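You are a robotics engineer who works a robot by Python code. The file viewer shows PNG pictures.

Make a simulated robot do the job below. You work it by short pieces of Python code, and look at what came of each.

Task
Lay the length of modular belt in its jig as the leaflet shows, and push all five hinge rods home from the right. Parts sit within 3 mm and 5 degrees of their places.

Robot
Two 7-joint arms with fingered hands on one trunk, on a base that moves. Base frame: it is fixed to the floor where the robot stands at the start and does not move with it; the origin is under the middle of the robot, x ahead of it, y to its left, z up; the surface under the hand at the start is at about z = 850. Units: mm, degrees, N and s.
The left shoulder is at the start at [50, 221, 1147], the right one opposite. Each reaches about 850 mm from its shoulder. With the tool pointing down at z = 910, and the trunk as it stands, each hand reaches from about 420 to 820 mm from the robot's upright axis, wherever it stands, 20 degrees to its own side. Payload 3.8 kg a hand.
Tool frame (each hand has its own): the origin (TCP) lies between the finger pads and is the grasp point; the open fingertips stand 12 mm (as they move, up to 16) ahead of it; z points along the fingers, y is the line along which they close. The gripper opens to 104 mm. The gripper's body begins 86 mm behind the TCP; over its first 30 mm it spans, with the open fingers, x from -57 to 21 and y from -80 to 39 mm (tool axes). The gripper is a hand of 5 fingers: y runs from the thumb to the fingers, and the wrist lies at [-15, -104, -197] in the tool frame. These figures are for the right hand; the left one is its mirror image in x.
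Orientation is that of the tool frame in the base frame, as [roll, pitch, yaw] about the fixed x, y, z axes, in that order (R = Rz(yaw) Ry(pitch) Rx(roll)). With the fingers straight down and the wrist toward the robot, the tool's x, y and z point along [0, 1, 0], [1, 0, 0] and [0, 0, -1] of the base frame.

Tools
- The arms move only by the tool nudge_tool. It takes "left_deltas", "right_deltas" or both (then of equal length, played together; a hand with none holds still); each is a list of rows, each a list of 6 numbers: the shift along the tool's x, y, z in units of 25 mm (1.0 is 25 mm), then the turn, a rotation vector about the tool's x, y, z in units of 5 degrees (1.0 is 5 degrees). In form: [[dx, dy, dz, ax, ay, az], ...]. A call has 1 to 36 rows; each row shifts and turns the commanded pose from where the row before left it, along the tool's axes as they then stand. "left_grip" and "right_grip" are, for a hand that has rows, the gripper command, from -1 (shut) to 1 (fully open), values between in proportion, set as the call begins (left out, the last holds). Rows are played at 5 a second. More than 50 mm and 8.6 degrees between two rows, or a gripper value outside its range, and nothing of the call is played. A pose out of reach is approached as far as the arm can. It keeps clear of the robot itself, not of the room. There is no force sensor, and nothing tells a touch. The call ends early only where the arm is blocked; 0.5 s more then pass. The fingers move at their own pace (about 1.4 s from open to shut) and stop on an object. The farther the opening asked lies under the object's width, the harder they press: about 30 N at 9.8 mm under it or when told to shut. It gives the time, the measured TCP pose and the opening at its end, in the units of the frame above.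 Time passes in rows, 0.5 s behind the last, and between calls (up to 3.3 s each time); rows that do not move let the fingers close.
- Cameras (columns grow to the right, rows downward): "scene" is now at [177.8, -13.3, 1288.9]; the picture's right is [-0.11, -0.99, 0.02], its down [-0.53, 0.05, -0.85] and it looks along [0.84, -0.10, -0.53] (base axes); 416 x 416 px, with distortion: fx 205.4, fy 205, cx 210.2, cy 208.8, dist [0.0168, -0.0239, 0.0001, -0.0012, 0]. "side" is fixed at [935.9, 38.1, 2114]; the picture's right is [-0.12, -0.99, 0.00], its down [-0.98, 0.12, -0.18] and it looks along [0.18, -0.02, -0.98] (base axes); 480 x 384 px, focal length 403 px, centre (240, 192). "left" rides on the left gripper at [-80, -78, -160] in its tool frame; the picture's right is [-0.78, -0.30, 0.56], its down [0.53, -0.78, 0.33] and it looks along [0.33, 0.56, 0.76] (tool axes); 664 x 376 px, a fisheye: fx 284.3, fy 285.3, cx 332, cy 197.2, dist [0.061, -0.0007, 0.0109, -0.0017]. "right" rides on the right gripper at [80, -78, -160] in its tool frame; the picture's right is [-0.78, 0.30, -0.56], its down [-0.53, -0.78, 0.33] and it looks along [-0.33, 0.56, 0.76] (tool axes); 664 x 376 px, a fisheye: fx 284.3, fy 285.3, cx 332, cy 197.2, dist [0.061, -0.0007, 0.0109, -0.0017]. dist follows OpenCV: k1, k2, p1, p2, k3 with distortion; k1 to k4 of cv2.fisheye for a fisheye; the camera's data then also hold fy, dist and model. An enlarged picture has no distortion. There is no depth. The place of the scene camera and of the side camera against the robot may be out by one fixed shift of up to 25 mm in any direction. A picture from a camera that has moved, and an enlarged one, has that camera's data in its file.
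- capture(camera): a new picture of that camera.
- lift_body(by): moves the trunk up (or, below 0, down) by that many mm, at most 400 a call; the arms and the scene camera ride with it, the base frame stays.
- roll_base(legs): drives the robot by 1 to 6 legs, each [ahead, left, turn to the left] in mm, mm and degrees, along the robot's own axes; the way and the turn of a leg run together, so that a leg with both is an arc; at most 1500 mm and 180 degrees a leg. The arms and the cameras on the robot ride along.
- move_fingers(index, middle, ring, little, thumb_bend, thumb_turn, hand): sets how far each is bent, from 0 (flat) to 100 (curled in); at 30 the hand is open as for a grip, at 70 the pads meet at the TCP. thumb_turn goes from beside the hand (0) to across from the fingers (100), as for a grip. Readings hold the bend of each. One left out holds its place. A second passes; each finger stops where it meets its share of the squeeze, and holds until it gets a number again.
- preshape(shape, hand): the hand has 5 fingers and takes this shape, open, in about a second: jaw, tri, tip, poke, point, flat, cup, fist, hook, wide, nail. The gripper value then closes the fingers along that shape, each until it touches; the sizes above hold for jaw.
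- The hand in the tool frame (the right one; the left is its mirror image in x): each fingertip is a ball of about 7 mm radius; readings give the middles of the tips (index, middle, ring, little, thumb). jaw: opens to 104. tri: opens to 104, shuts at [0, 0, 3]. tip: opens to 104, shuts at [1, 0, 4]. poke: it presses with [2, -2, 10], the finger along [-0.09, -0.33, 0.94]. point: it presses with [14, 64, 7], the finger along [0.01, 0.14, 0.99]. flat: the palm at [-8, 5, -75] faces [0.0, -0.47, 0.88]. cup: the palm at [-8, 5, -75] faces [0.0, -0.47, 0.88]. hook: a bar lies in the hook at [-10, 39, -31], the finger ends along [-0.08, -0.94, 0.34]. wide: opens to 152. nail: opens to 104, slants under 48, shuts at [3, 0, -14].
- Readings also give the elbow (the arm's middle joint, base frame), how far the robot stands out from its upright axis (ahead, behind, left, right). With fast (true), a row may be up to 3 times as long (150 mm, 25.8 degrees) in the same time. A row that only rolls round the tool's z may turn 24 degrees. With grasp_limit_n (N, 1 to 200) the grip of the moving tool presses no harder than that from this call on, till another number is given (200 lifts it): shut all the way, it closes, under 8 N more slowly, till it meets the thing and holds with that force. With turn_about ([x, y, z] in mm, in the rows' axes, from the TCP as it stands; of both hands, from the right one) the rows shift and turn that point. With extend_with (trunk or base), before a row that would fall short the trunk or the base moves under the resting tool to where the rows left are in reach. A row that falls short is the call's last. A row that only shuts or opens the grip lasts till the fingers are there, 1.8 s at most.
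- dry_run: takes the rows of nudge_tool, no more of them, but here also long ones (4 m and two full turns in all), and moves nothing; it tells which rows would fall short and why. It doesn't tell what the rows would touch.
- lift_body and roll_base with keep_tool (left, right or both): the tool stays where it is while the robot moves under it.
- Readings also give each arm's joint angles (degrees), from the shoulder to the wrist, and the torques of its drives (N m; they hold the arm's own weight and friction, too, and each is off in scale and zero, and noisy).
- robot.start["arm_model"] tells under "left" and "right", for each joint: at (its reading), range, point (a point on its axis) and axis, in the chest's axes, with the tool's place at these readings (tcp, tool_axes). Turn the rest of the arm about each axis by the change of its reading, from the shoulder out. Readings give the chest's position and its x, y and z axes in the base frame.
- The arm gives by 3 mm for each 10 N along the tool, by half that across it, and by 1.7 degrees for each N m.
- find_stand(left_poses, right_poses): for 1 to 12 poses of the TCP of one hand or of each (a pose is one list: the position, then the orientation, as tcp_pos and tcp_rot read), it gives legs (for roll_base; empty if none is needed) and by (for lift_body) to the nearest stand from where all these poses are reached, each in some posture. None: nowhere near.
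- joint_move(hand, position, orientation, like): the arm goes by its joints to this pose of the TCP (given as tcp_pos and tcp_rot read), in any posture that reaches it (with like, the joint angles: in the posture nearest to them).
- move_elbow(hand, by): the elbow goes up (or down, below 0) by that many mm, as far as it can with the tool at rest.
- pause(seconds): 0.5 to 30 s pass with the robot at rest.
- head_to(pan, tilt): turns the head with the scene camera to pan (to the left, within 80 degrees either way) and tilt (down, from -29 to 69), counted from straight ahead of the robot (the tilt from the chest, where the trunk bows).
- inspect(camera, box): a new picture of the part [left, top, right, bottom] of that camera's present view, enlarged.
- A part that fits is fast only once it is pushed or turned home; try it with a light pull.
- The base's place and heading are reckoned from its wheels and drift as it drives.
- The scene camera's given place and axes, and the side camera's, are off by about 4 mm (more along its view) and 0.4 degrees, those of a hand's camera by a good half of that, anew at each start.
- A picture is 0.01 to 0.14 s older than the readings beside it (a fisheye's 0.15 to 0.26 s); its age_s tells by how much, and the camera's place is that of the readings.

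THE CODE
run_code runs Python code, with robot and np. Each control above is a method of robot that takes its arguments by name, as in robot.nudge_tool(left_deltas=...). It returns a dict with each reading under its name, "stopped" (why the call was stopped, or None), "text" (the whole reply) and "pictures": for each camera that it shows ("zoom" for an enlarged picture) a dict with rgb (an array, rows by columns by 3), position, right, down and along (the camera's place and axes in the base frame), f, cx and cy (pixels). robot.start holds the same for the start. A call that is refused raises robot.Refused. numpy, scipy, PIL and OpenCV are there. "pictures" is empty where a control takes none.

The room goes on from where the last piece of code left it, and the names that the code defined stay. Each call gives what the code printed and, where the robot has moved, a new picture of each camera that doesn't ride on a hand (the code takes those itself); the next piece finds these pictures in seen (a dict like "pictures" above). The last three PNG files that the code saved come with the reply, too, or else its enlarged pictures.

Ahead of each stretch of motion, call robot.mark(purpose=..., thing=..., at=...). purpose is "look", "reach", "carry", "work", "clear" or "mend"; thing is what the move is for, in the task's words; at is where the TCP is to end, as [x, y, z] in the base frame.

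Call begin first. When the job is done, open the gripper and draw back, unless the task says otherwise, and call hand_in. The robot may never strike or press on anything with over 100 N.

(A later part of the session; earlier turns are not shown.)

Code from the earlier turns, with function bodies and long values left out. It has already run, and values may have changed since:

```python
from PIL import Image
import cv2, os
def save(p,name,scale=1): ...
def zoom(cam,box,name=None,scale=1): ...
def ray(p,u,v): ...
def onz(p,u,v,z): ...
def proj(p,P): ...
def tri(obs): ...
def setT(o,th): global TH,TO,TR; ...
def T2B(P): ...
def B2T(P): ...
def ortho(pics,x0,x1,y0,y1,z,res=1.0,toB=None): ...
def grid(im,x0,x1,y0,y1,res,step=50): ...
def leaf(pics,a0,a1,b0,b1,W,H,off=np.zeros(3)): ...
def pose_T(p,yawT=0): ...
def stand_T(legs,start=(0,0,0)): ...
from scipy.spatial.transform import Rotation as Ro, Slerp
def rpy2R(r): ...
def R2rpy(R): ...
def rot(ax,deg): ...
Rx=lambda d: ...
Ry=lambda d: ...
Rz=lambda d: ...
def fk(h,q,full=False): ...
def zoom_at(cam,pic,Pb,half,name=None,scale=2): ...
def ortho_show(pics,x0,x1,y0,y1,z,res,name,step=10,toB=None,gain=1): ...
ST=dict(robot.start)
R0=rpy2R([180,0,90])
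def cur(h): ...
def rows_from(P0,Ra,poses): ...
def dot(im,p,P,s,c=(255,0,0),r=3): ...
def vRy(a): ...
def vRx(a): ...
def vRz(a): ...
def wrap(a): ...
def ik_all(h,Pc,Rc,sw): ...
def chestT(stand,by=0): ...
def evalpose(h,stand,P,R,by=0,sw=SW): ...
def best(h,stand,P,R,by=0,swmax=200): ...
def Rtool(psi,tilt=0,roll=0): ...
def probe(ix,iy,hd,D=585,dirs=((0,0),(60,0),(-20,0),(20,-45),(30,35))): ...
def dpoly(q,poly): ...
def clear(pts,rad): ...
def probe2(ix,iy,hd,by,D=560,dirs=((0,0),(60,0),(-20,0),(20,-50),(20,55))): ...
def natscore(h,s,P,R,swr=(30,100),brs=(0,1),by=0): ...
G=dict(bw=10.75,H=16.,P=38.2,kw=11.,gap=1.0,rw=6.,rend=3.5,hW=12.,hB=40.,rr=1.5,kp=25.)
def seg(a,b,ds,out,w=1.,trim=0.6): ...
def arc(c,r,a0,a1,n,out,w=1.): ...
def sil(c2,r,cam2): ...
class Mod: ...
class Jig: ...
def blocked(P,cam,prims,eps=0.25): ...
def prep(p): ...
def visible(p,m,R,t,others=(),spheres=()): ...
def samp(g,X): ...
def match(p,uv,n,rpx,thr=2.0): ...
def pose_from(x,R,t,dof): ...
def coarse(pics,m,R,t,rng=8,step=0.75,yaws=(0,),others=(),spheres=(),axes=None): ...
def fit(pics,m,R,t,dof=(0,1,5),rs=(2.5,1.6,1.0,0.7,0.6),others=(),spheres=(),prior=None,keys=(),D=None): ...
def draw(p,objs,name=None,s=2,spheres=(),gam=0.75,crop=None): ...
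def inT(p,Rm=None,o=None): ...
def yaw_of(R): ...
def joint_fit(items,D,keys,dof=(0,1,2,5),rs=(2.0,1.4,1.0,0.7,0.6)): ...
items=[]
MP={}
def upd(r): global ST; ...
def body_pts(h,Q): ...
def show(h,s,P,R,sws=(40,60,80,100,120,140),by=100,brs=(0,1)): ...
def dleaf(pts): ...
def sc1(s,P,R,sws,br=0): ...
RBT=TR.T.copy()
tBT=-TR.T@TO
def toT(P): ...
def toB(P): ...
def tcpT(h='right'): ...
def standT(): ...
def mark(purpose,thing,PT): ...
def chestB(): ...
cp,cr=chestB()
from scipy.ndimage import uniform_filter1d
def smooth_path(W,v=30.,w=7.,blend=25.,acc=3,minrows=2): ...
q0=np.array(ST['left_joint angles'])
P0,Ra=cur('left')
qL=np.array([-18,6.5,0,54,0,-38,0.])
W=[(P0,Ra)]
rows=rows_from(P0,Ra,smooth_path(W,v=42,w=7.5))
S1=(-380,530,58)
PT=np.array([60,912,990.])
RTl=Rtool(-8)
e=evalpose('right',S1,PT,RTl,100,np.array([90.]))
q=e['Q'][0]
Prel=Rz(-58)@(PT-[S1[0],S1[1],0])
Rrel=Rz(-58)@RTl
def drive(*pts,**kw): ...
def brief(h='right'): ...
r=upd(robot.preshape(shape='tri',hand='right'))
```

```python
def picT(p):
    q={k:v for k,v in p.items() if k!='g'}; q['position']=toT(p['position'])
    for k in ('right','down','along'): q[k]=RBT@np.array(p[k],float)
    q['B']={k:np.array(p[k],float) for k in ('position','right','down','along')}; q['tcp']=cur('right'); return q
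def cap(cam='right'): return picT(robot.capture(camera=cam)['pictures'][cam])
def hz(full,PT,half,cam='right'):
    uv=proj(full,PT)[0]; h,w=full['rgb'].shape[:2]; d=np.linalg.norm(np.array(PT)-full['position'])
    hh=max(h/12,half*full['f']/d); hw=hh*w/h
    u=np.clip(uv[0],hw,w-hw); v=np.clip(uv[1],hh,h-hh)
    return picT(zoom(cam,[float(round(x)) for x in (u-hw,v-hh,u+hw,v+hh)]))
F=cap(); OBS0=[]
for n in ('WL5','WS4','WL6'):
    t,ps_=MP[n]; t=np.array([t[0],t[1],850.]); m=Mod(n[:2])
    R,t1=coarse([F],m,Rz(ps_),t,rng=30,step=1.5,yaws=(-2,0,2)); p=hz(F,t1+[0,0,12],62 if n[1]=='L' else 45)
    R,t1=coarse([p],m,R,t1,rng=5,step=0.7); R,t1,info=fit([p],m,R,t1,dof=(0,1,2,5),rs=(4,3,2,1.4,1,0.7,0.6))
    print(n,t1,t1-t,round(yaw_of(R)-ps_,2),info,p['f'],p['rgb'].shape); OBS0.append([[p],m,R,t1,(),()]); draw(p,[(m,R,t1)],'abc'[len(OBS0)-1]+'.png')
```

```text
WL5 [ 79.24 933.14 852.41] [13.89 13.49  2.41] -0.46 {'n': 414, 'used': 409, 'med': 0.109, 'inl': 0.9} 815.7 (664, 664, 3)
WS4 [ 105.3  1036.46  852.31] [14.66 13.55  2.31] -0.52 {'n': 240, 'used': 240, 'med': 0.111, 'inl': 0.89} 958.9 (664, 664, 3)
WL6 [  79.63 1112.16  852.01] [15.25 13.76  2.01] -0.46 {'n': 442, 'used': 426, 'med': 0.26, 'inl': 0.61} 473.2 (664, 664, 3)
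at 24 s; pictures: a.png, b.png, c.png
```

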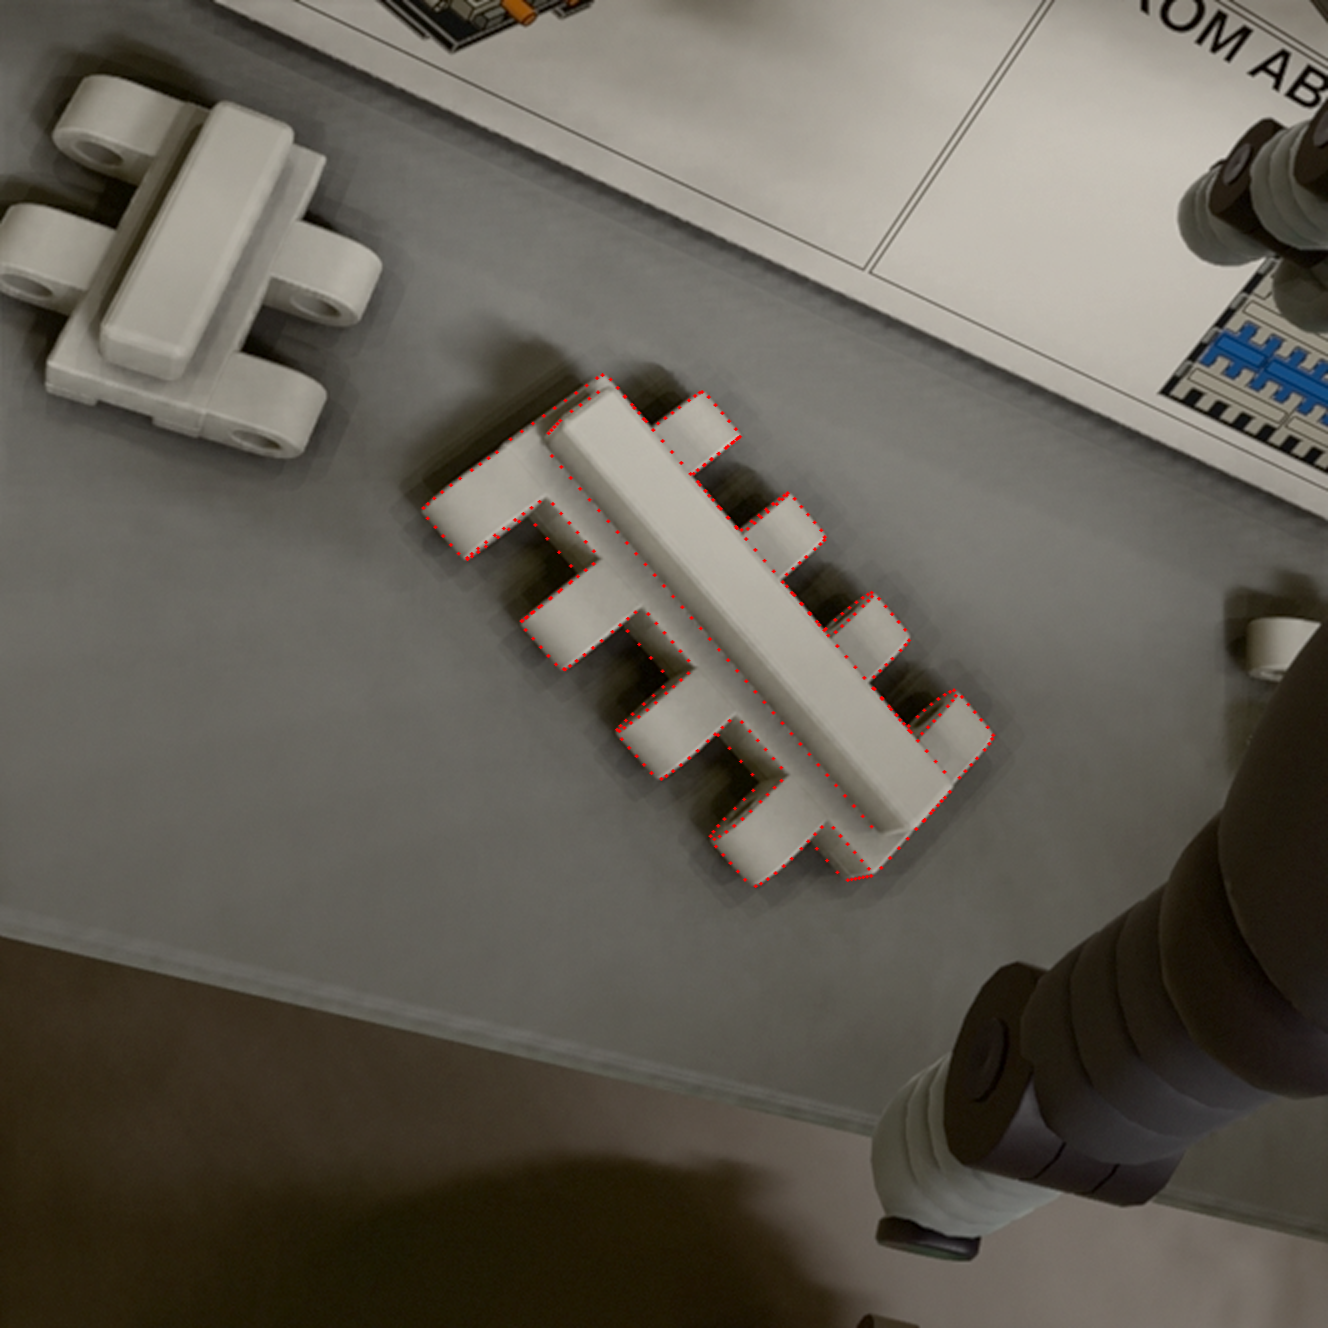

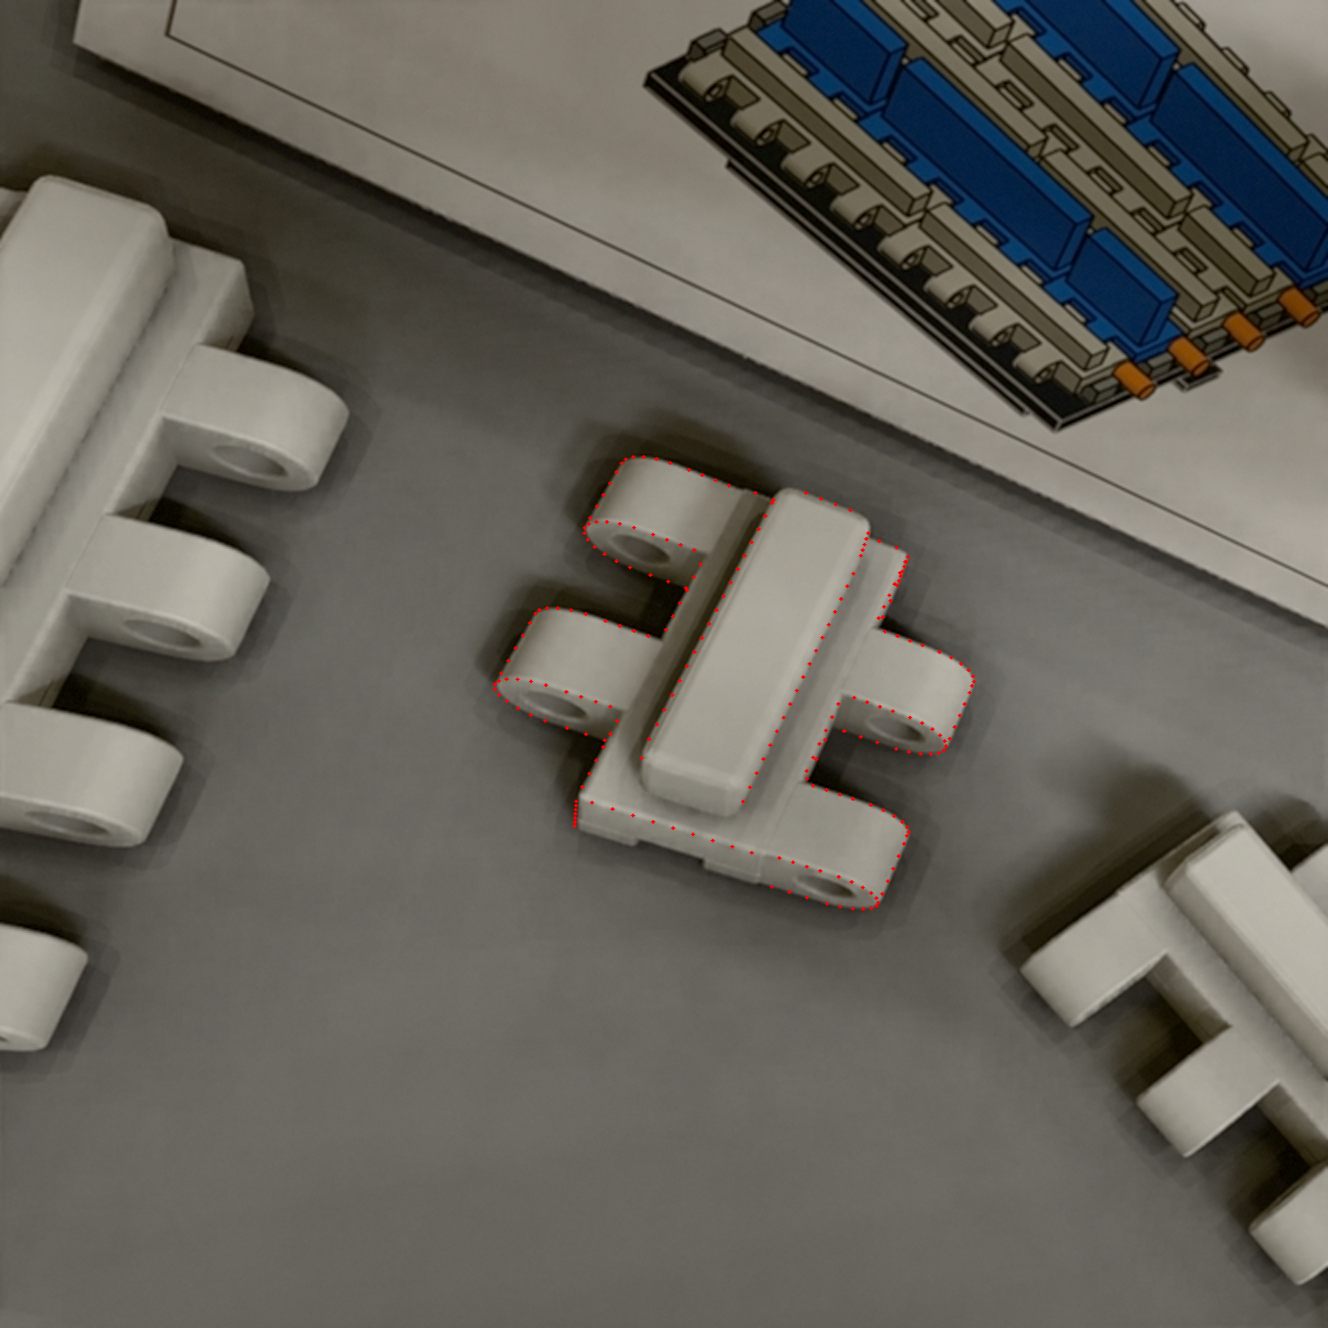

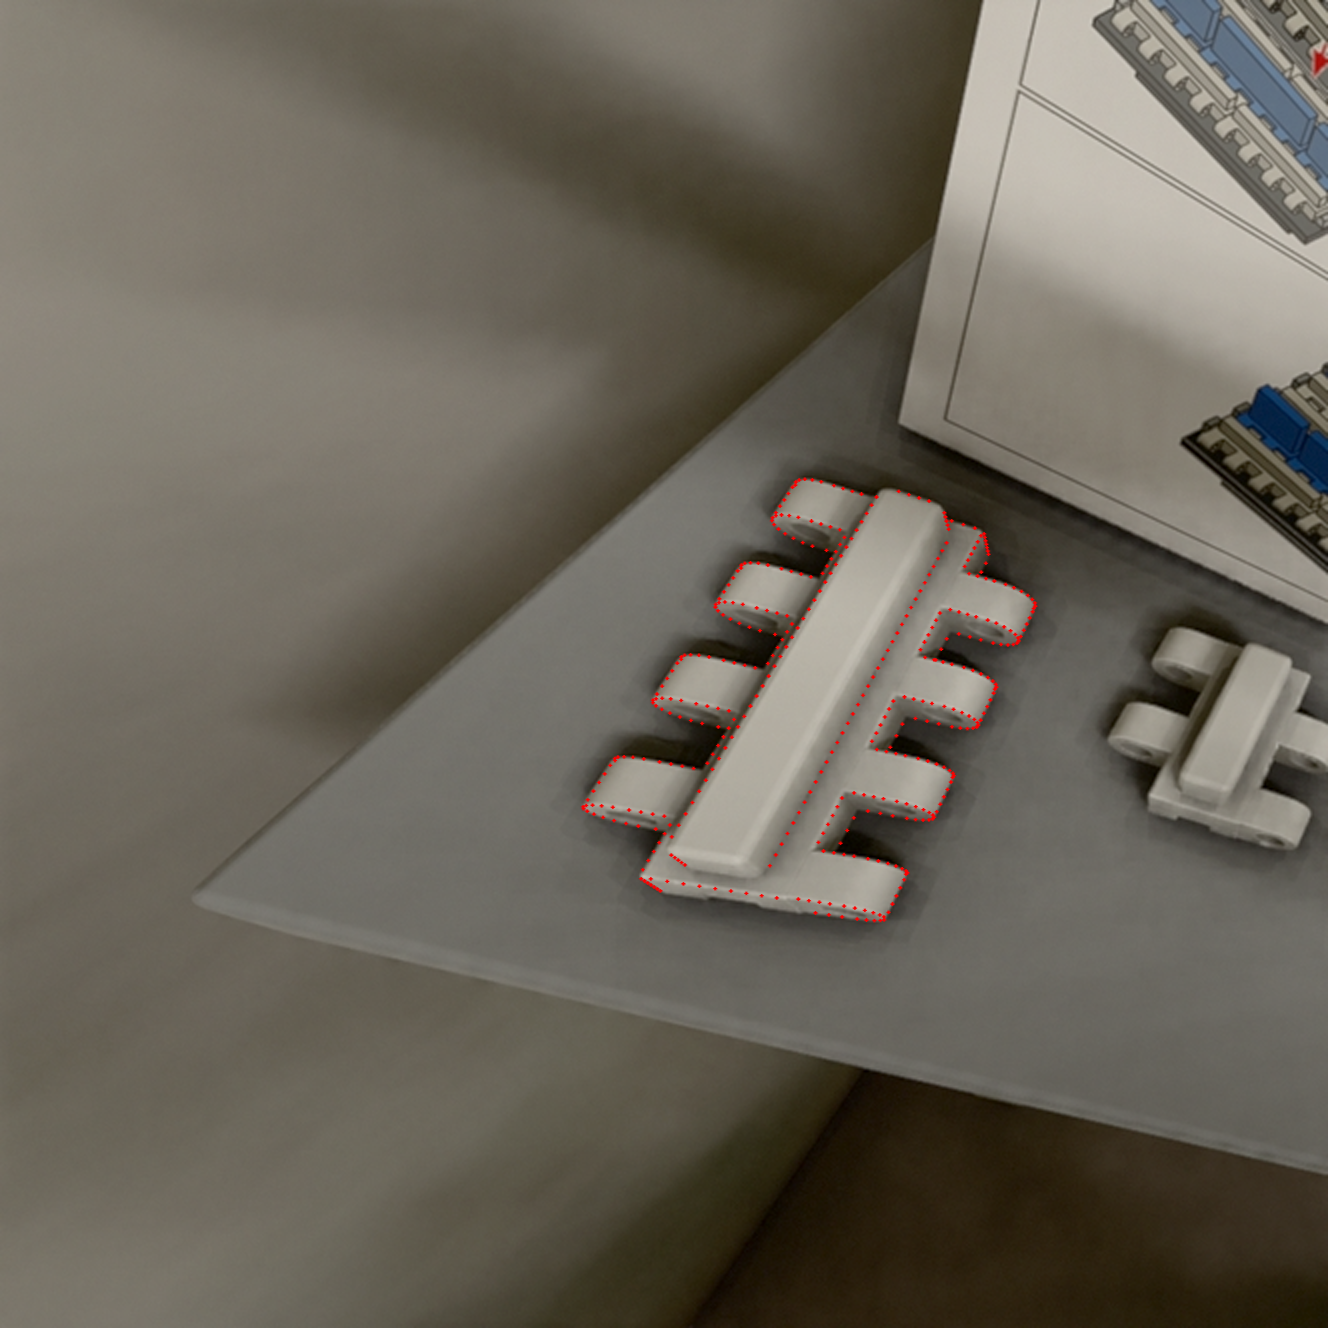

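```python
def relocate(t_obs,yaw_obs,t_true,yaw_true,useyaw=1.0):
    global RBT,tBT
    dR=Rz(useyaw*(yaw_true-yaw_obs)); a=np.array([t_obs[0],t_obs[1],0]); b=np.array([t_true[0],t_true[1],0])
    RBT=dR@RBT; tBT=dR@(tBT-a)+b
def hz(full,PT,half,cam='right'):
    uv=proj(full,PT)[0]; h,w=full['rgb'].shape[:2]; d=np.linalg.norm(np.array(PT)-full['position'])
    hh=max(h/12,half*full['f']/d); hw=hh if cam in('right','left') else hh*w/h
    hh=min(hh,h/2); u=np.clip(uv[0],hw,w-hw); v=np.clip(uv[1],hh,h-hh)
    return picT(zoom(cam,[float(round(x)) for x in (u-hw,v-hh,u+hw,v+hh)]))
its=[OBS0[0],OBS0[1]]+items[:4]
print(joint_fit(its,G,['bw','H','P','kw','gap','rw','rend','hW','hB'],rs=(0.8,0.6,0.5)),{k:round(float(v),2) for k,v in G.items()},[it[3] for it in its])
relocate(OBS0[0][3],yaw_of(OBS0[0][2]),MP['WL5'][0],MP['WL5'][1]); print(np.round(standT(),1)); brief()
ZT=float(OBS0[0][3][2]); print('table z',ZT)
def gv(gap): return float(np.clip(gap/52-1,-1,1))
def go(W,grip=None,v=30.,w=7.,blend=25.,acc=3,extra=0,check=True,quiet=False,**kw):
    P0,Ra=tcpT(); ps=smooth_path([(P0,Ra)]+[(np.array(p,float),r) for p,r in W],v,w,blend,acc)
    rows=rows_from(P0,Ra,ps)+[[0.]*6]*extra
    for i in range(0,len(rows),36):
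        ch=rows[i:i+36]
        if check:
            tx=robot.dry_run(right_deltas=ch)['text'].split('\n')[0]
            if 'every row' not in tx: raise RuntimeError(tx)
        a=dict(kw)
        if grip is not None and i==0: a['right_grip']=grip
        r=upd(robot.nudge_tool(right_deltas=ch,**a))
        if r.get('stopped'): break
    if not quiet: brief()
    return r
t,ps_=MP['WL5']
go([([t[0],t[1],ZT+62],Rtool(ps_))],grip=gv(30)); print(ST['right_fingertips'],ST['right_bend'])
F=cap(); save(F,'a.png',2); Fs=cap('scene'); p=hz(Fs,tcpT()[0]+[0,0,30],110,'scene'); save(p,'b.png',2)
```

```text
0.09162124734497157 {'bw': 11.31, 'H': 12.89, 'P': 38.99, 'kw': 11.1, 'gap': 0.56, 'rw': 5.85, 'rend': 3.41, 'hW': 13.28, 'hB': 36.46, 'rr': 1.5, 'kp': 25.0} [array([ 79.24, 933.15, 852.89]), array([ 105.31, 1036.42,  852.84]), array([385.13, 499.72, 859.43]), array([384.92, 505.71, 858.42]), array([236.59, 396.35, 860.22]), array([236.43, 401.82, 858.87])]
[-396.1  522.2   57.9]
t 24.5 tcpT [ 44.9 906.9 991.1] ypr [-8.  -0.1  0.3] gap 102.0 q [82.9, 28.5, -87.4, 83.9, 49.3, -105.6, 117.7] elbT [  43.  596. 1210.]
table z 852.8861621670521
t 26.2 tcpT [ 65.6 919.7 912. ] ypr [-29.1  -0.1   0. ] gap 31.5 q [75.7, 15.8, -86.2, 57.4, 47.8, -104.2, 127.9] elbT [  -6.  634. 1171.]
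[[9.3, 21.0, 3.5], [-9.5, 21.1, 4.2], [-24.5, -7.4, -54.8], [-36.9, -8.3, -61.0], [-0.2, -22.9, 3.1]] [60.0, 59.0, 95.0, 97.0, 58.0, 100.0]
at 26 s; pictures: scene, side, a.png, b.png
```

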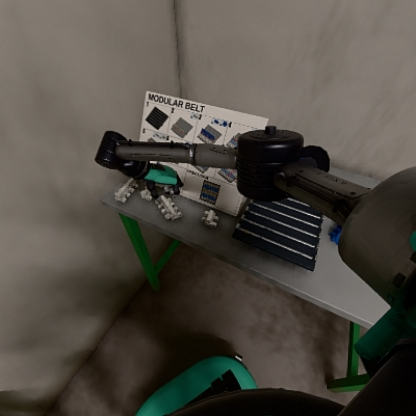

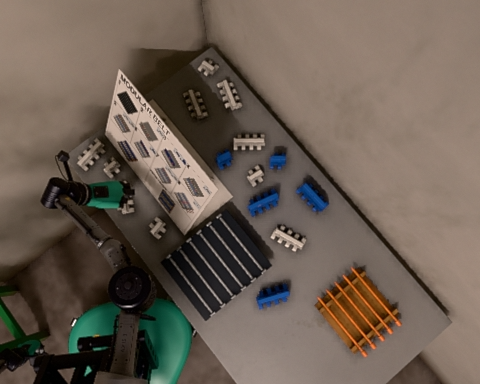

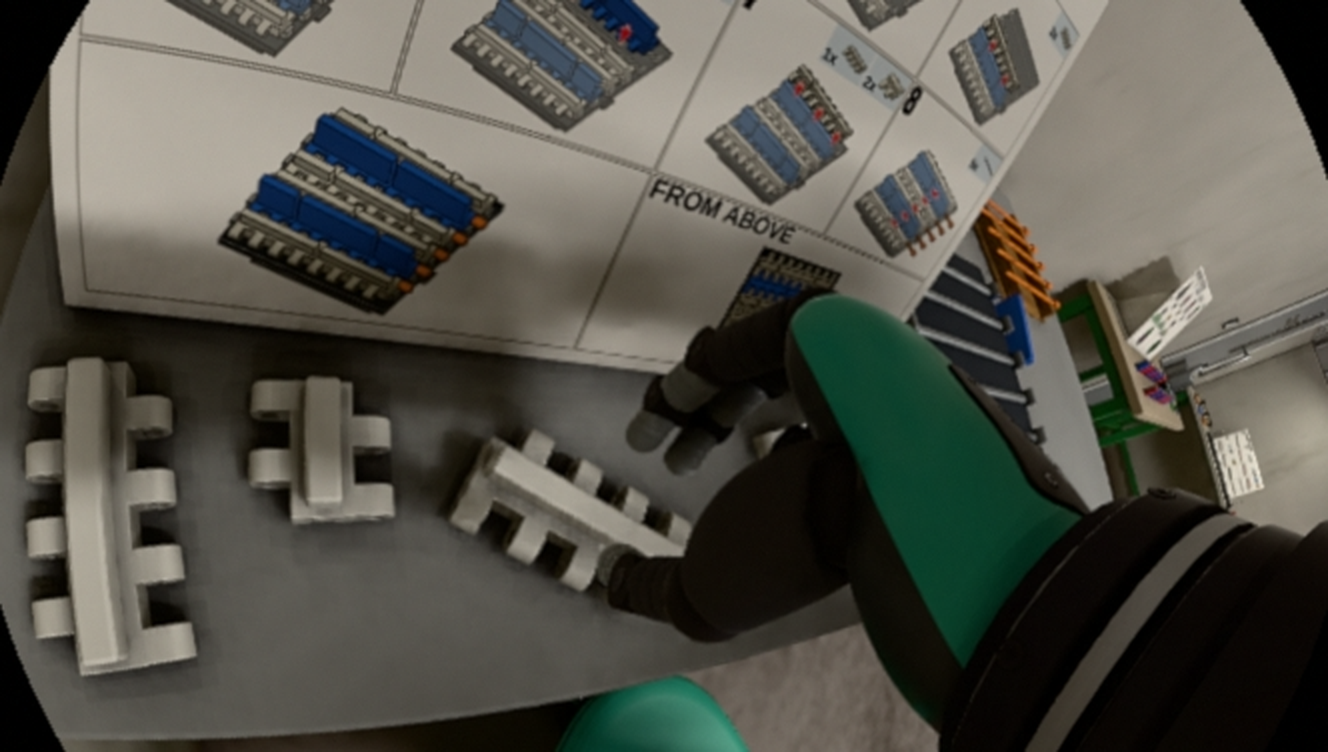

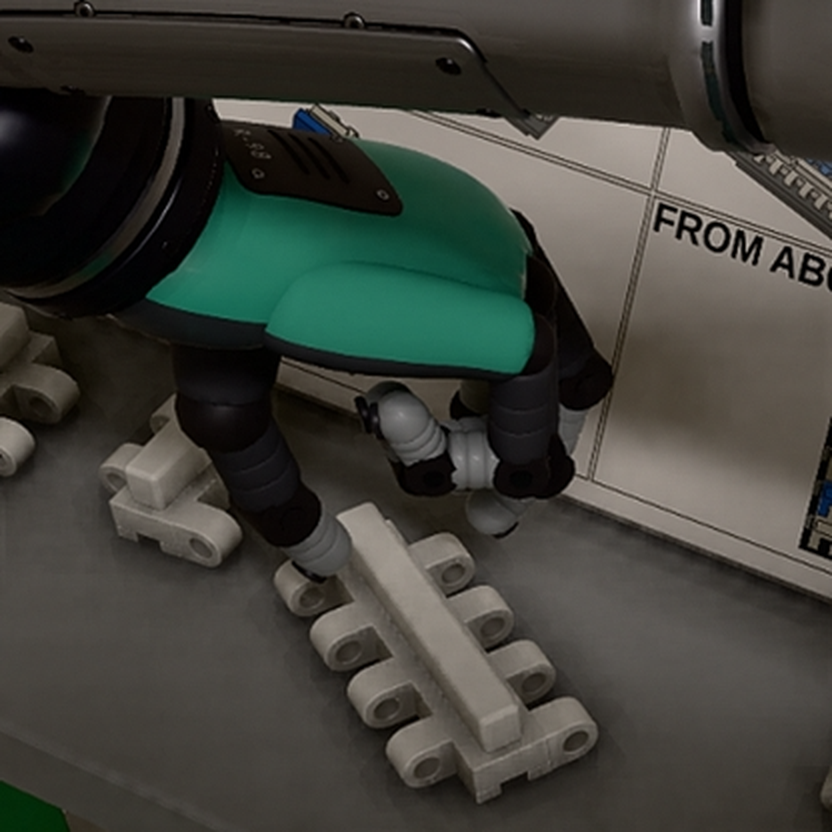

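```python
def tips(): 
    P,R=tcpT(); return np.array(ST['right_fingertips'])@R.T+P
def hand_spheres(pad=2.):
    P,R=tcpT(); ft=np.array(ST['right_fingertips']); S=[]
    th=ft[4]; base=np.array([0,-38,-80.]); j2=np.array([0,(th[1]-7)*0.45-38,-45.])
    for f in np.linspace(0,1,8): S.append((th+(j2-th)*f,7.5+4*f+pad))
    for f in np.linspace(0,1,5): S.append((j2+(base-j2)*f,16+6*f+pad))
    for i in (0,1):
        k=np.array([ft[i][0],ft[i][1]*0.5+36,-38.]); b=np.array([ft[i][0],28,-80.])
        for f in np.linspace(0,1,8): S.append((ft[i]+(k-ft[i])*f,7.5+2*f+pad))
        for f in np.linspace(0,1,6): S.append((k+(b-k)*f,10+pad))
    return [(R@c+P,r) for c,r in S]
sph=hand_spheres()
m=Mod('WL'); t=np.array([*MP['WL5'][0][:2],ZT]); R=Rz(MP['WL5'][1])
ph=hz(F,t+[0,0,20],65); R1,t1=coarse([ph],m,R,t,rng=4,step=.7,spheres=sph); R1,t1,info=fit([ph],m,R1,t1,dof=(0,1,2,5),spheres=sph); print('hand',t1-t,yaw_of(R1)-yaw_of(R),info)
OBS0.append([[ph],m,R1,t1,(),sph])
im=draw(ph,[(m,R1,t1)],None,2,sph)
for c in tips()[[0,1,4]]:
    uv=proj(ph,c)[0]; cv2.circle(im,(int(uv[0]*2),int(uv[1]*2)),int(2*7*ph['f']/np.linalg.norm(c-ph['position'])),(0,255,0),1)
Image.fromarray(im).save('a.png')
R2,t2=coarse([p],m,R,t,rng=30,step=1.2,spheres=sph); R2,t2,info=fit([p],m,R2,t2,dof=(0,1,2,5),rs=(4,3,2,1.4,1,.7)); print('scene',t2-t1,yaw_of(R2)-yaw_of(R),info)
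p2=dict(p); p2['position']=p['position']-(t2-t1); P,Rt=tcpT()
for n,uv,x0 in (('thumb tip',(322,556),0),('thumb j1',(288,518),0),('thumb mid',(255,475),0),('thumb j2',(222,415),0),('thumb base',(228,350),0),('outer j1',(255,535),0),('outer mid',(215,480),0),('outer j2',(180,425),0),('mid tip',(492,512),-9.5),('index pip',(585,385),9)):
    o,d=ray(p2,uv[0]/2,uv[1]/2); o=Rt.T@(o-P); d=Rt.T@d; print(n,(o+d*(x0-o[0])/d[0]).round(1))
im=draw(p2,[(m,R1,t1)],None,2,sph)
for c,r_ in sph:
    uv=proj(p2,c)[0]; cv2.circle(im,(int(uv[0]*2),int(uv[1]*2)),int(2*(r_-2)*p2['f']/((c-p2['position'])@p2['along'])),(0,255,0),1)
Image.fromarray(im).save('b.png'); print(Rt.T@(ph['position']-P))
```

```text
hand [ 0.44  1.46 -0.32] -0.018174625715474235 {'n': 346, 'used': 343, 'med': 0.131, 'inl': 0.92}
scene [-12.82  -4.87   5.74] 0.2638882879088058 {'n': 437, 'used': 432, 'med': 0.165, 'inl': 0.8}
thumb tip [  0.  -25.1  -0.3]
thumb j1 [  0.  -31.4 -17.1]
thumb mid [  0.  -36.9 -34.7]
thumb j2 [  0.  -41.1 -56.3]
thumb base [  0.  -36.  -74.3]
outer j1 [  0.  -40.5 -15.8]
outer mid [  0.  -46.6 -37.8]
outer j2 [  0.  -51.3 -57.9]
mid tip [-9.5 19.  -1.6]
index pip [  9.   57.3 -14.5]
[  80.99  -78.06 -162.84]
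at 26 s; pictures: a.png, b.png
```

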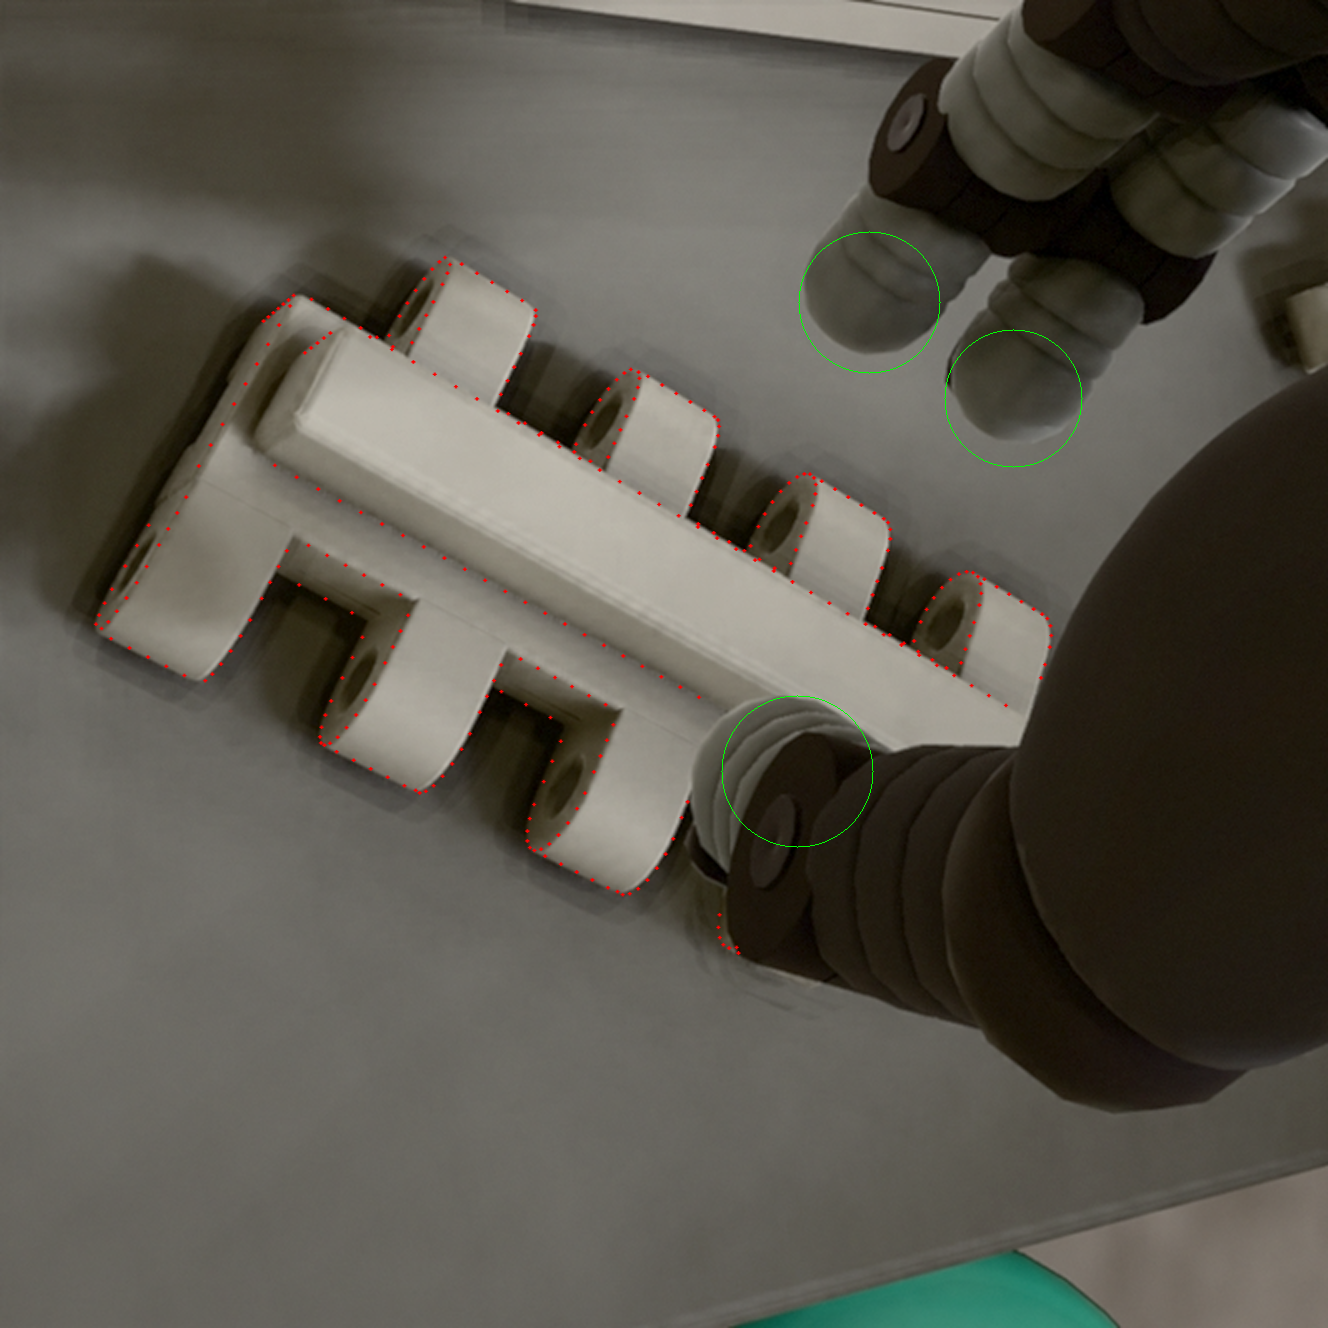

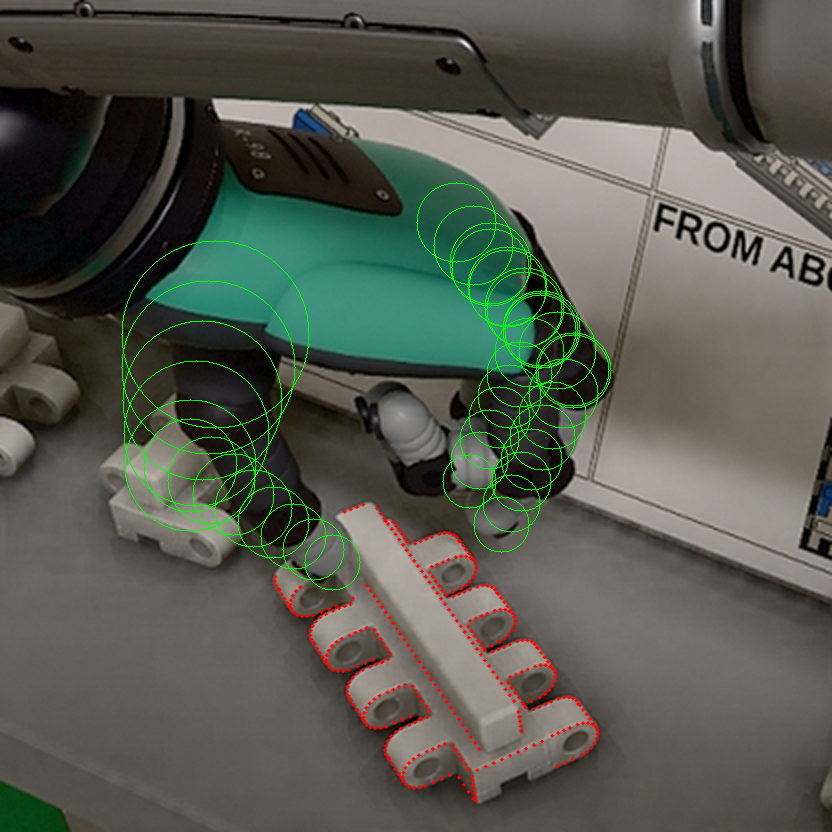

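```python
pz=hz(Fs,tcpT()[0]+[0,0,-5],40,'scene'); pz['position']=pz['position']-(t2-t1)
im=draw(pz,[],None,3,gam=.6)
for c in tips()[[0,1,4]]:
    uv=proj(pz,c)[0]; print(uv*3); cv2.circle(im,(int(uv[0]*3),int(uv[1]*3)),int(3*7*pz['f']/((c-pz['position'])@pz['along'])),(0,255,0),1)
Image.fromarray(im).save('a.png')
pq=hz(F,tcpT()[0]+[0,0,-5],35); im=draw(pq,[],None,2,gam=.6)
for c in tips()[[0,1,4]]:
    uv=proj(pq,c)[0]; print(uv*2); cv2.circle(im,(int(uv[0]*2),int(uv[1]*2)),int(2*7*pq['f']/np.linalg.norm(c-pq['position'])),(0,255,0),1)
Image.fromarray(im).save('b.png')
```

```text
[678.67 570.23]
[727.07 635.87]
[469.29 693.34]
[670.84 228.42]
[918.46 393.57]
[ 548.16 1033.31]
at 26 s; pictures: a.png, b.png
```

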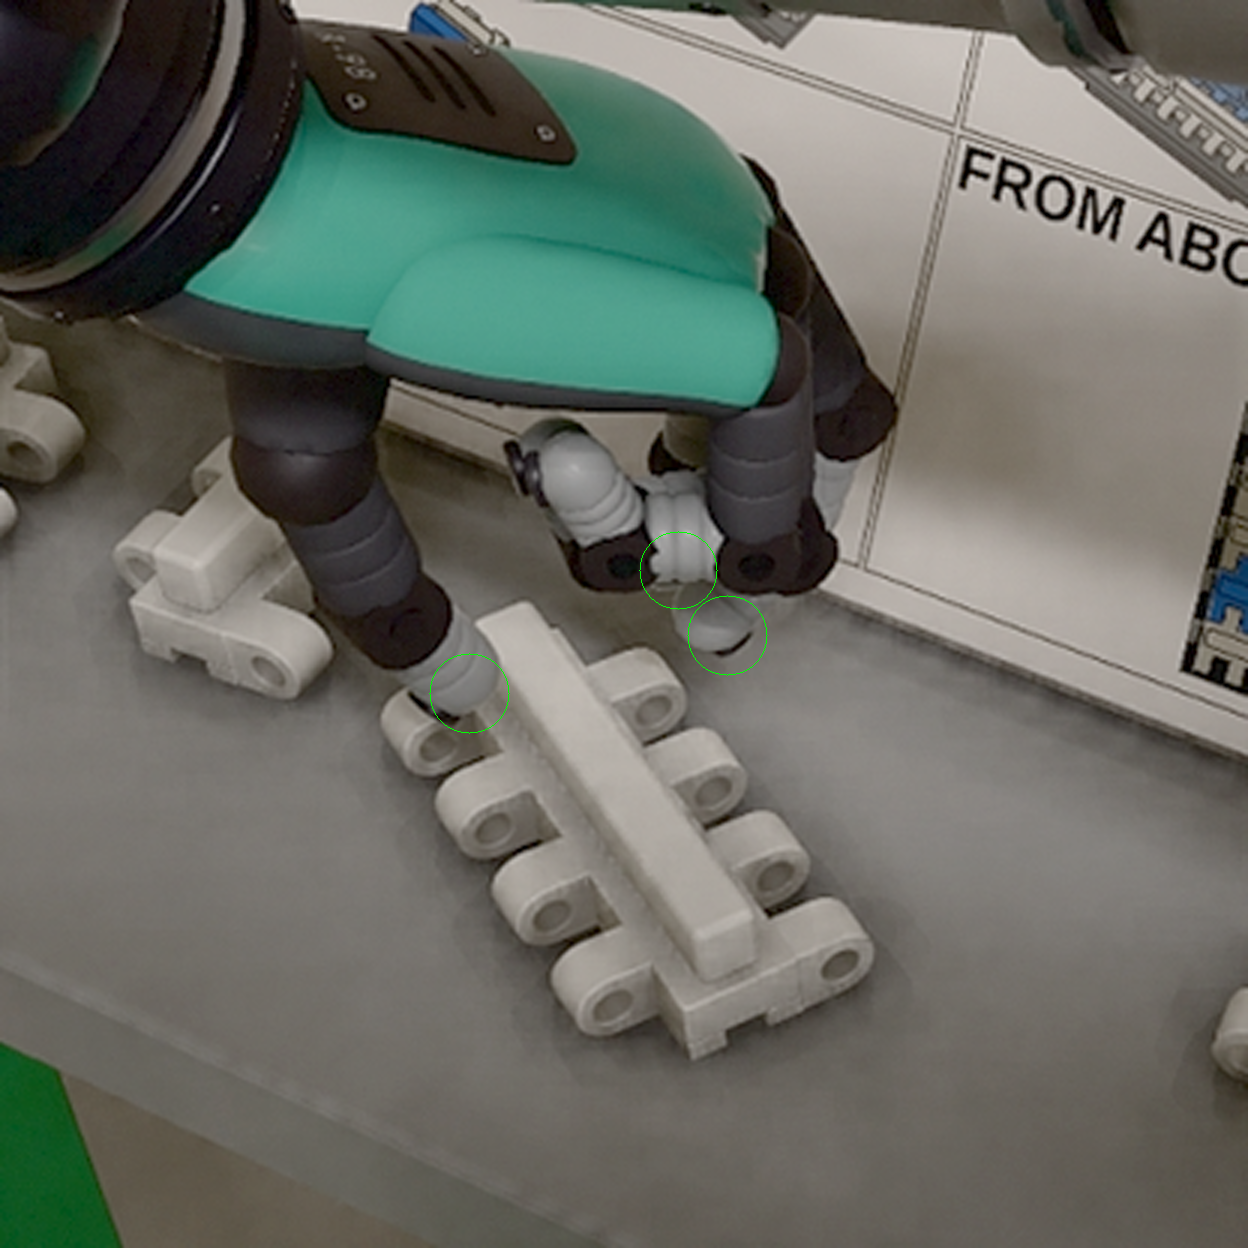

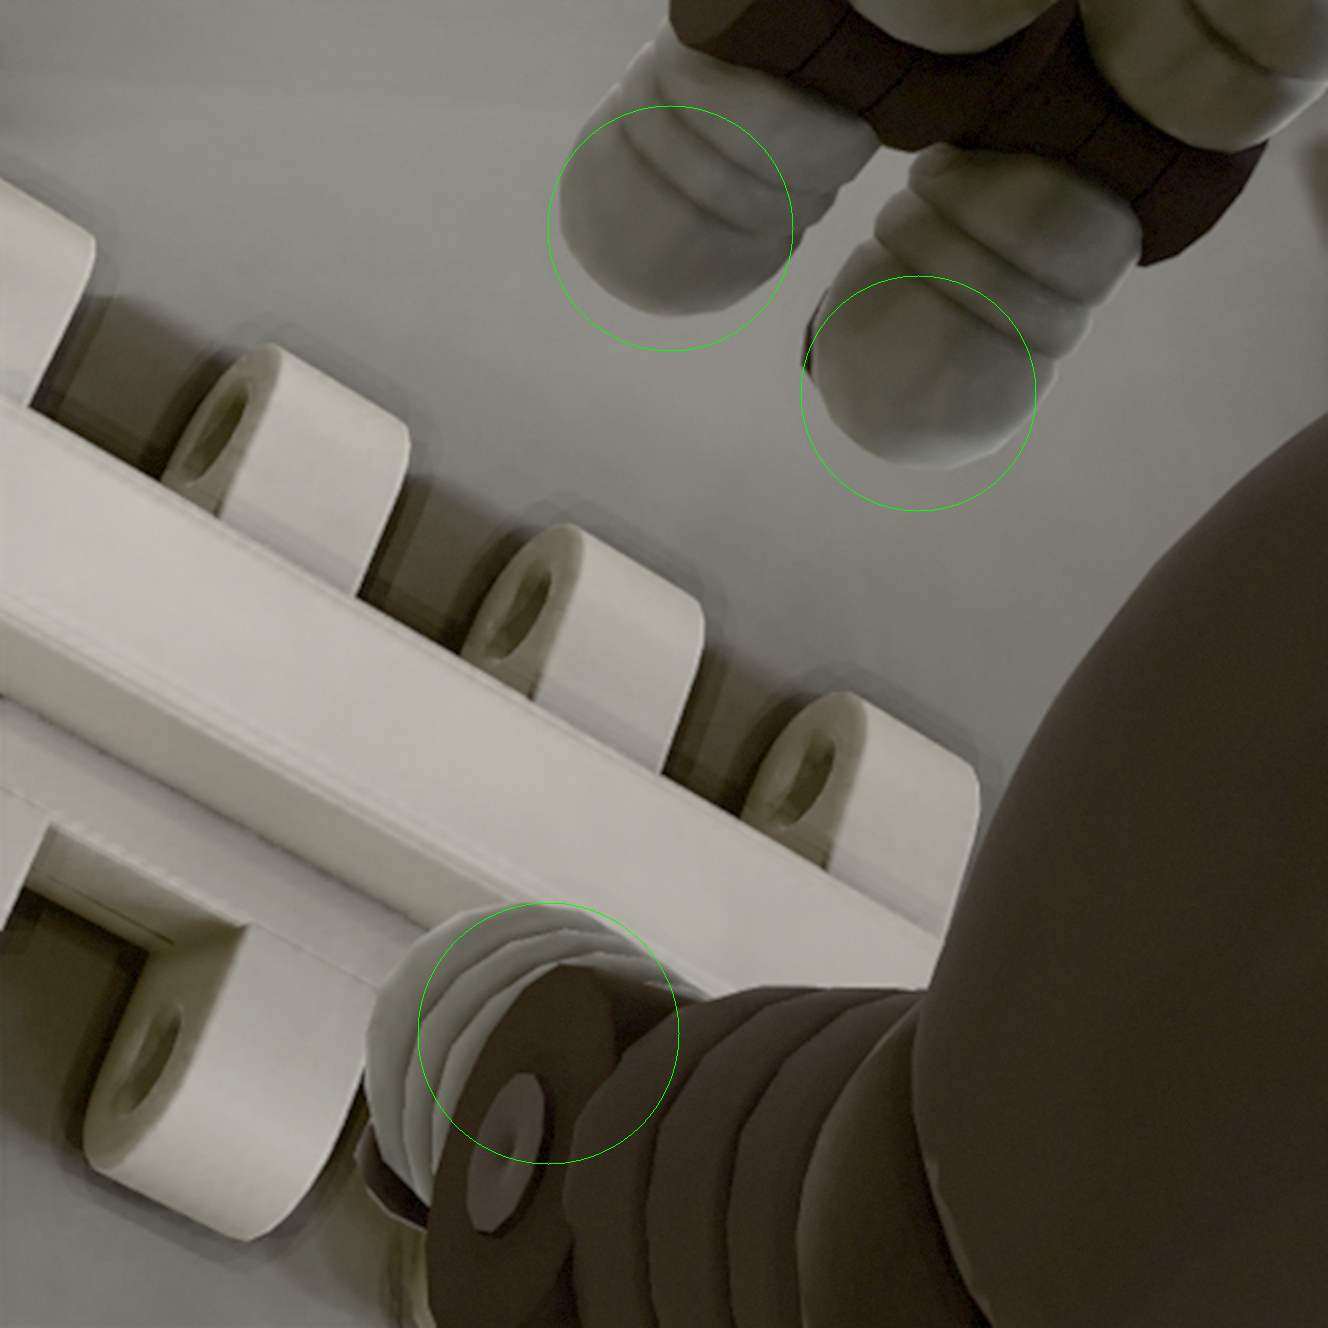

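```python
P,Rt=tcpT()
for n,a,b,i in (('middle',(716,616),(925,355),1),('thumb',(458,678),(520,1055),4)):
    X,e=tri([(pz,a[0]/3,a[1]/3),(pq,b[0]/2,b[1]/2)]); print(n,Rt.T@(X-P),ST['right_fingertips'][i],e)
print(Rt.T@(t1-P))
```

```text
middle [-7.18 20.89  0.72] [-9.5, 21.1, 4.2] [0.5, 0.5]
thumb [  1.83 -24.42   0.96] [-0.2, -22.9, 3.1] [0.8, 0.8]
[ 1.34 -0.62 59.44]
at 26 s; pictures: none, as the robot has not moved
```

```python
CAMOFF=np.array([-2.0,0.5,2.7]); ZT=850.
def picT(p,cam='right'):
    q={k:v for k,v in p.items() if k!='g'}; q['position']=toT(p['position'])
    for k in ('right','down','along'): q[k]=RBT@np.array(p[k],float)
    if cam=='right': q['position']=q['position']+tcpT()[1]@CAMOFF
    q['B']={k:np.array(p[k],float) for k in ('position','right','down','along')}; q['tcp']=cur('right'); q['cam']=cam; return q
def cap(cam='right'): return picT(robot.capture(camera=cam)['pictures'][cam],cam)
def hz(full,PT,half):
    cam=full['cam']; uv=proj(full,PT)[0]; h,w=full['rgb'].shape[:2]; d=np.linalg.norm(np.array(PT)-full['position'])
    hh=max(h/14,half*full['f']/d); hw=hh if cam in('right','left') else hh*w/h
    hh=min(hh,h/2); u=np.clip(uv[0],hw,w-hw); v=np.clip(uv[1],hh,h-hh)
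    return picT(zoom(cam,[float(round(x)) for x in (u-hw,v-hh,u+hw,v+hh)]),cam)
G.update(bw=11.3,H=13.0,P=38.9,kw=11.1,gap=0.56,rw=5.85,rend=3.4,hW=13.3,hB=36.4)
tm=t1+Rt@CAMOFF; print(tm); relocate(tm,yaw_of(R1),MP['WL5'][0],MP['WL5'][1],0)
t,ps_=MP['WL5']
go([([t[0],t[1],874.8],Rtool(ps_))],v=14,acc=2)
def grip(g,**kw):
    r=upd(robot.nudge_tool(right_deltas=[[0.]*6],right_grip=g,**kw)); print('gap',r['right_finger_gap'],r['right_fingertips'][:2],r['right_fingertips'][4],r['right_bend'],'t',r['time_s']); return r
grip(-1,grasp_limit_n=15); brief()
Fs=cap('scene'); pz=hz(Fs,tcpT()[0]+[0,0,10],50); save(pz,'b.png',3); PG=tcpT()
mark('carry','long white module',[69,626,915])
go([([t[0]-5,t[1],960],Rtool(ps_+8))],v=25)
F=cap(); save(F,'a.png',2); print(ST['right_fingertips'])
```

```text
[ 65.27 919.11 849.86]
t 27.5 tcpT [ 64.6 919.7 874.9] ypr [-29.   -0.1   0. ] gap 30.8 q [72.5, 13.5, -86.8, 52.7, 45.9, -100.1, 128.0] elbT [ -16.  639. 1156.]
gap 10.1 [[7.2, 11.1, 4.7], [-8.9, 11.1, 3.5]] [-0.8, -10.9, 2.3] [68.0, 68.0, 97.0, 98.0, 66.0, 100.0] t 29.0
t 29.0 tcpT [ 64.6 919.8 874.9] ypr [-29.   -0.1   0. ] gap 10.1 q [72.5, 13.5, -86.8, 52.7, 45.9, -100.1, 128.0] elbT [ -16.  639. 1156.]
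t 30.8 tcpT [ 61.2 919.  962.3] ypr [-21.2   0.3  -0.4] gap 8.5 q [79.7, 21.2, -85.5, 68.4, 48.8, -107.0, 122.9] elbT [  19.  621. 1191.]
[[8.5, 10.0, 4.4], [-8.9, 11.1, 3.5], [-24.9, -5.5, -64.6], [-37.1, -5.7, -69.9], [-0.8, -10.9, 2.3]]
at 31 s; pictures: scene, side, b.png, a.png
```

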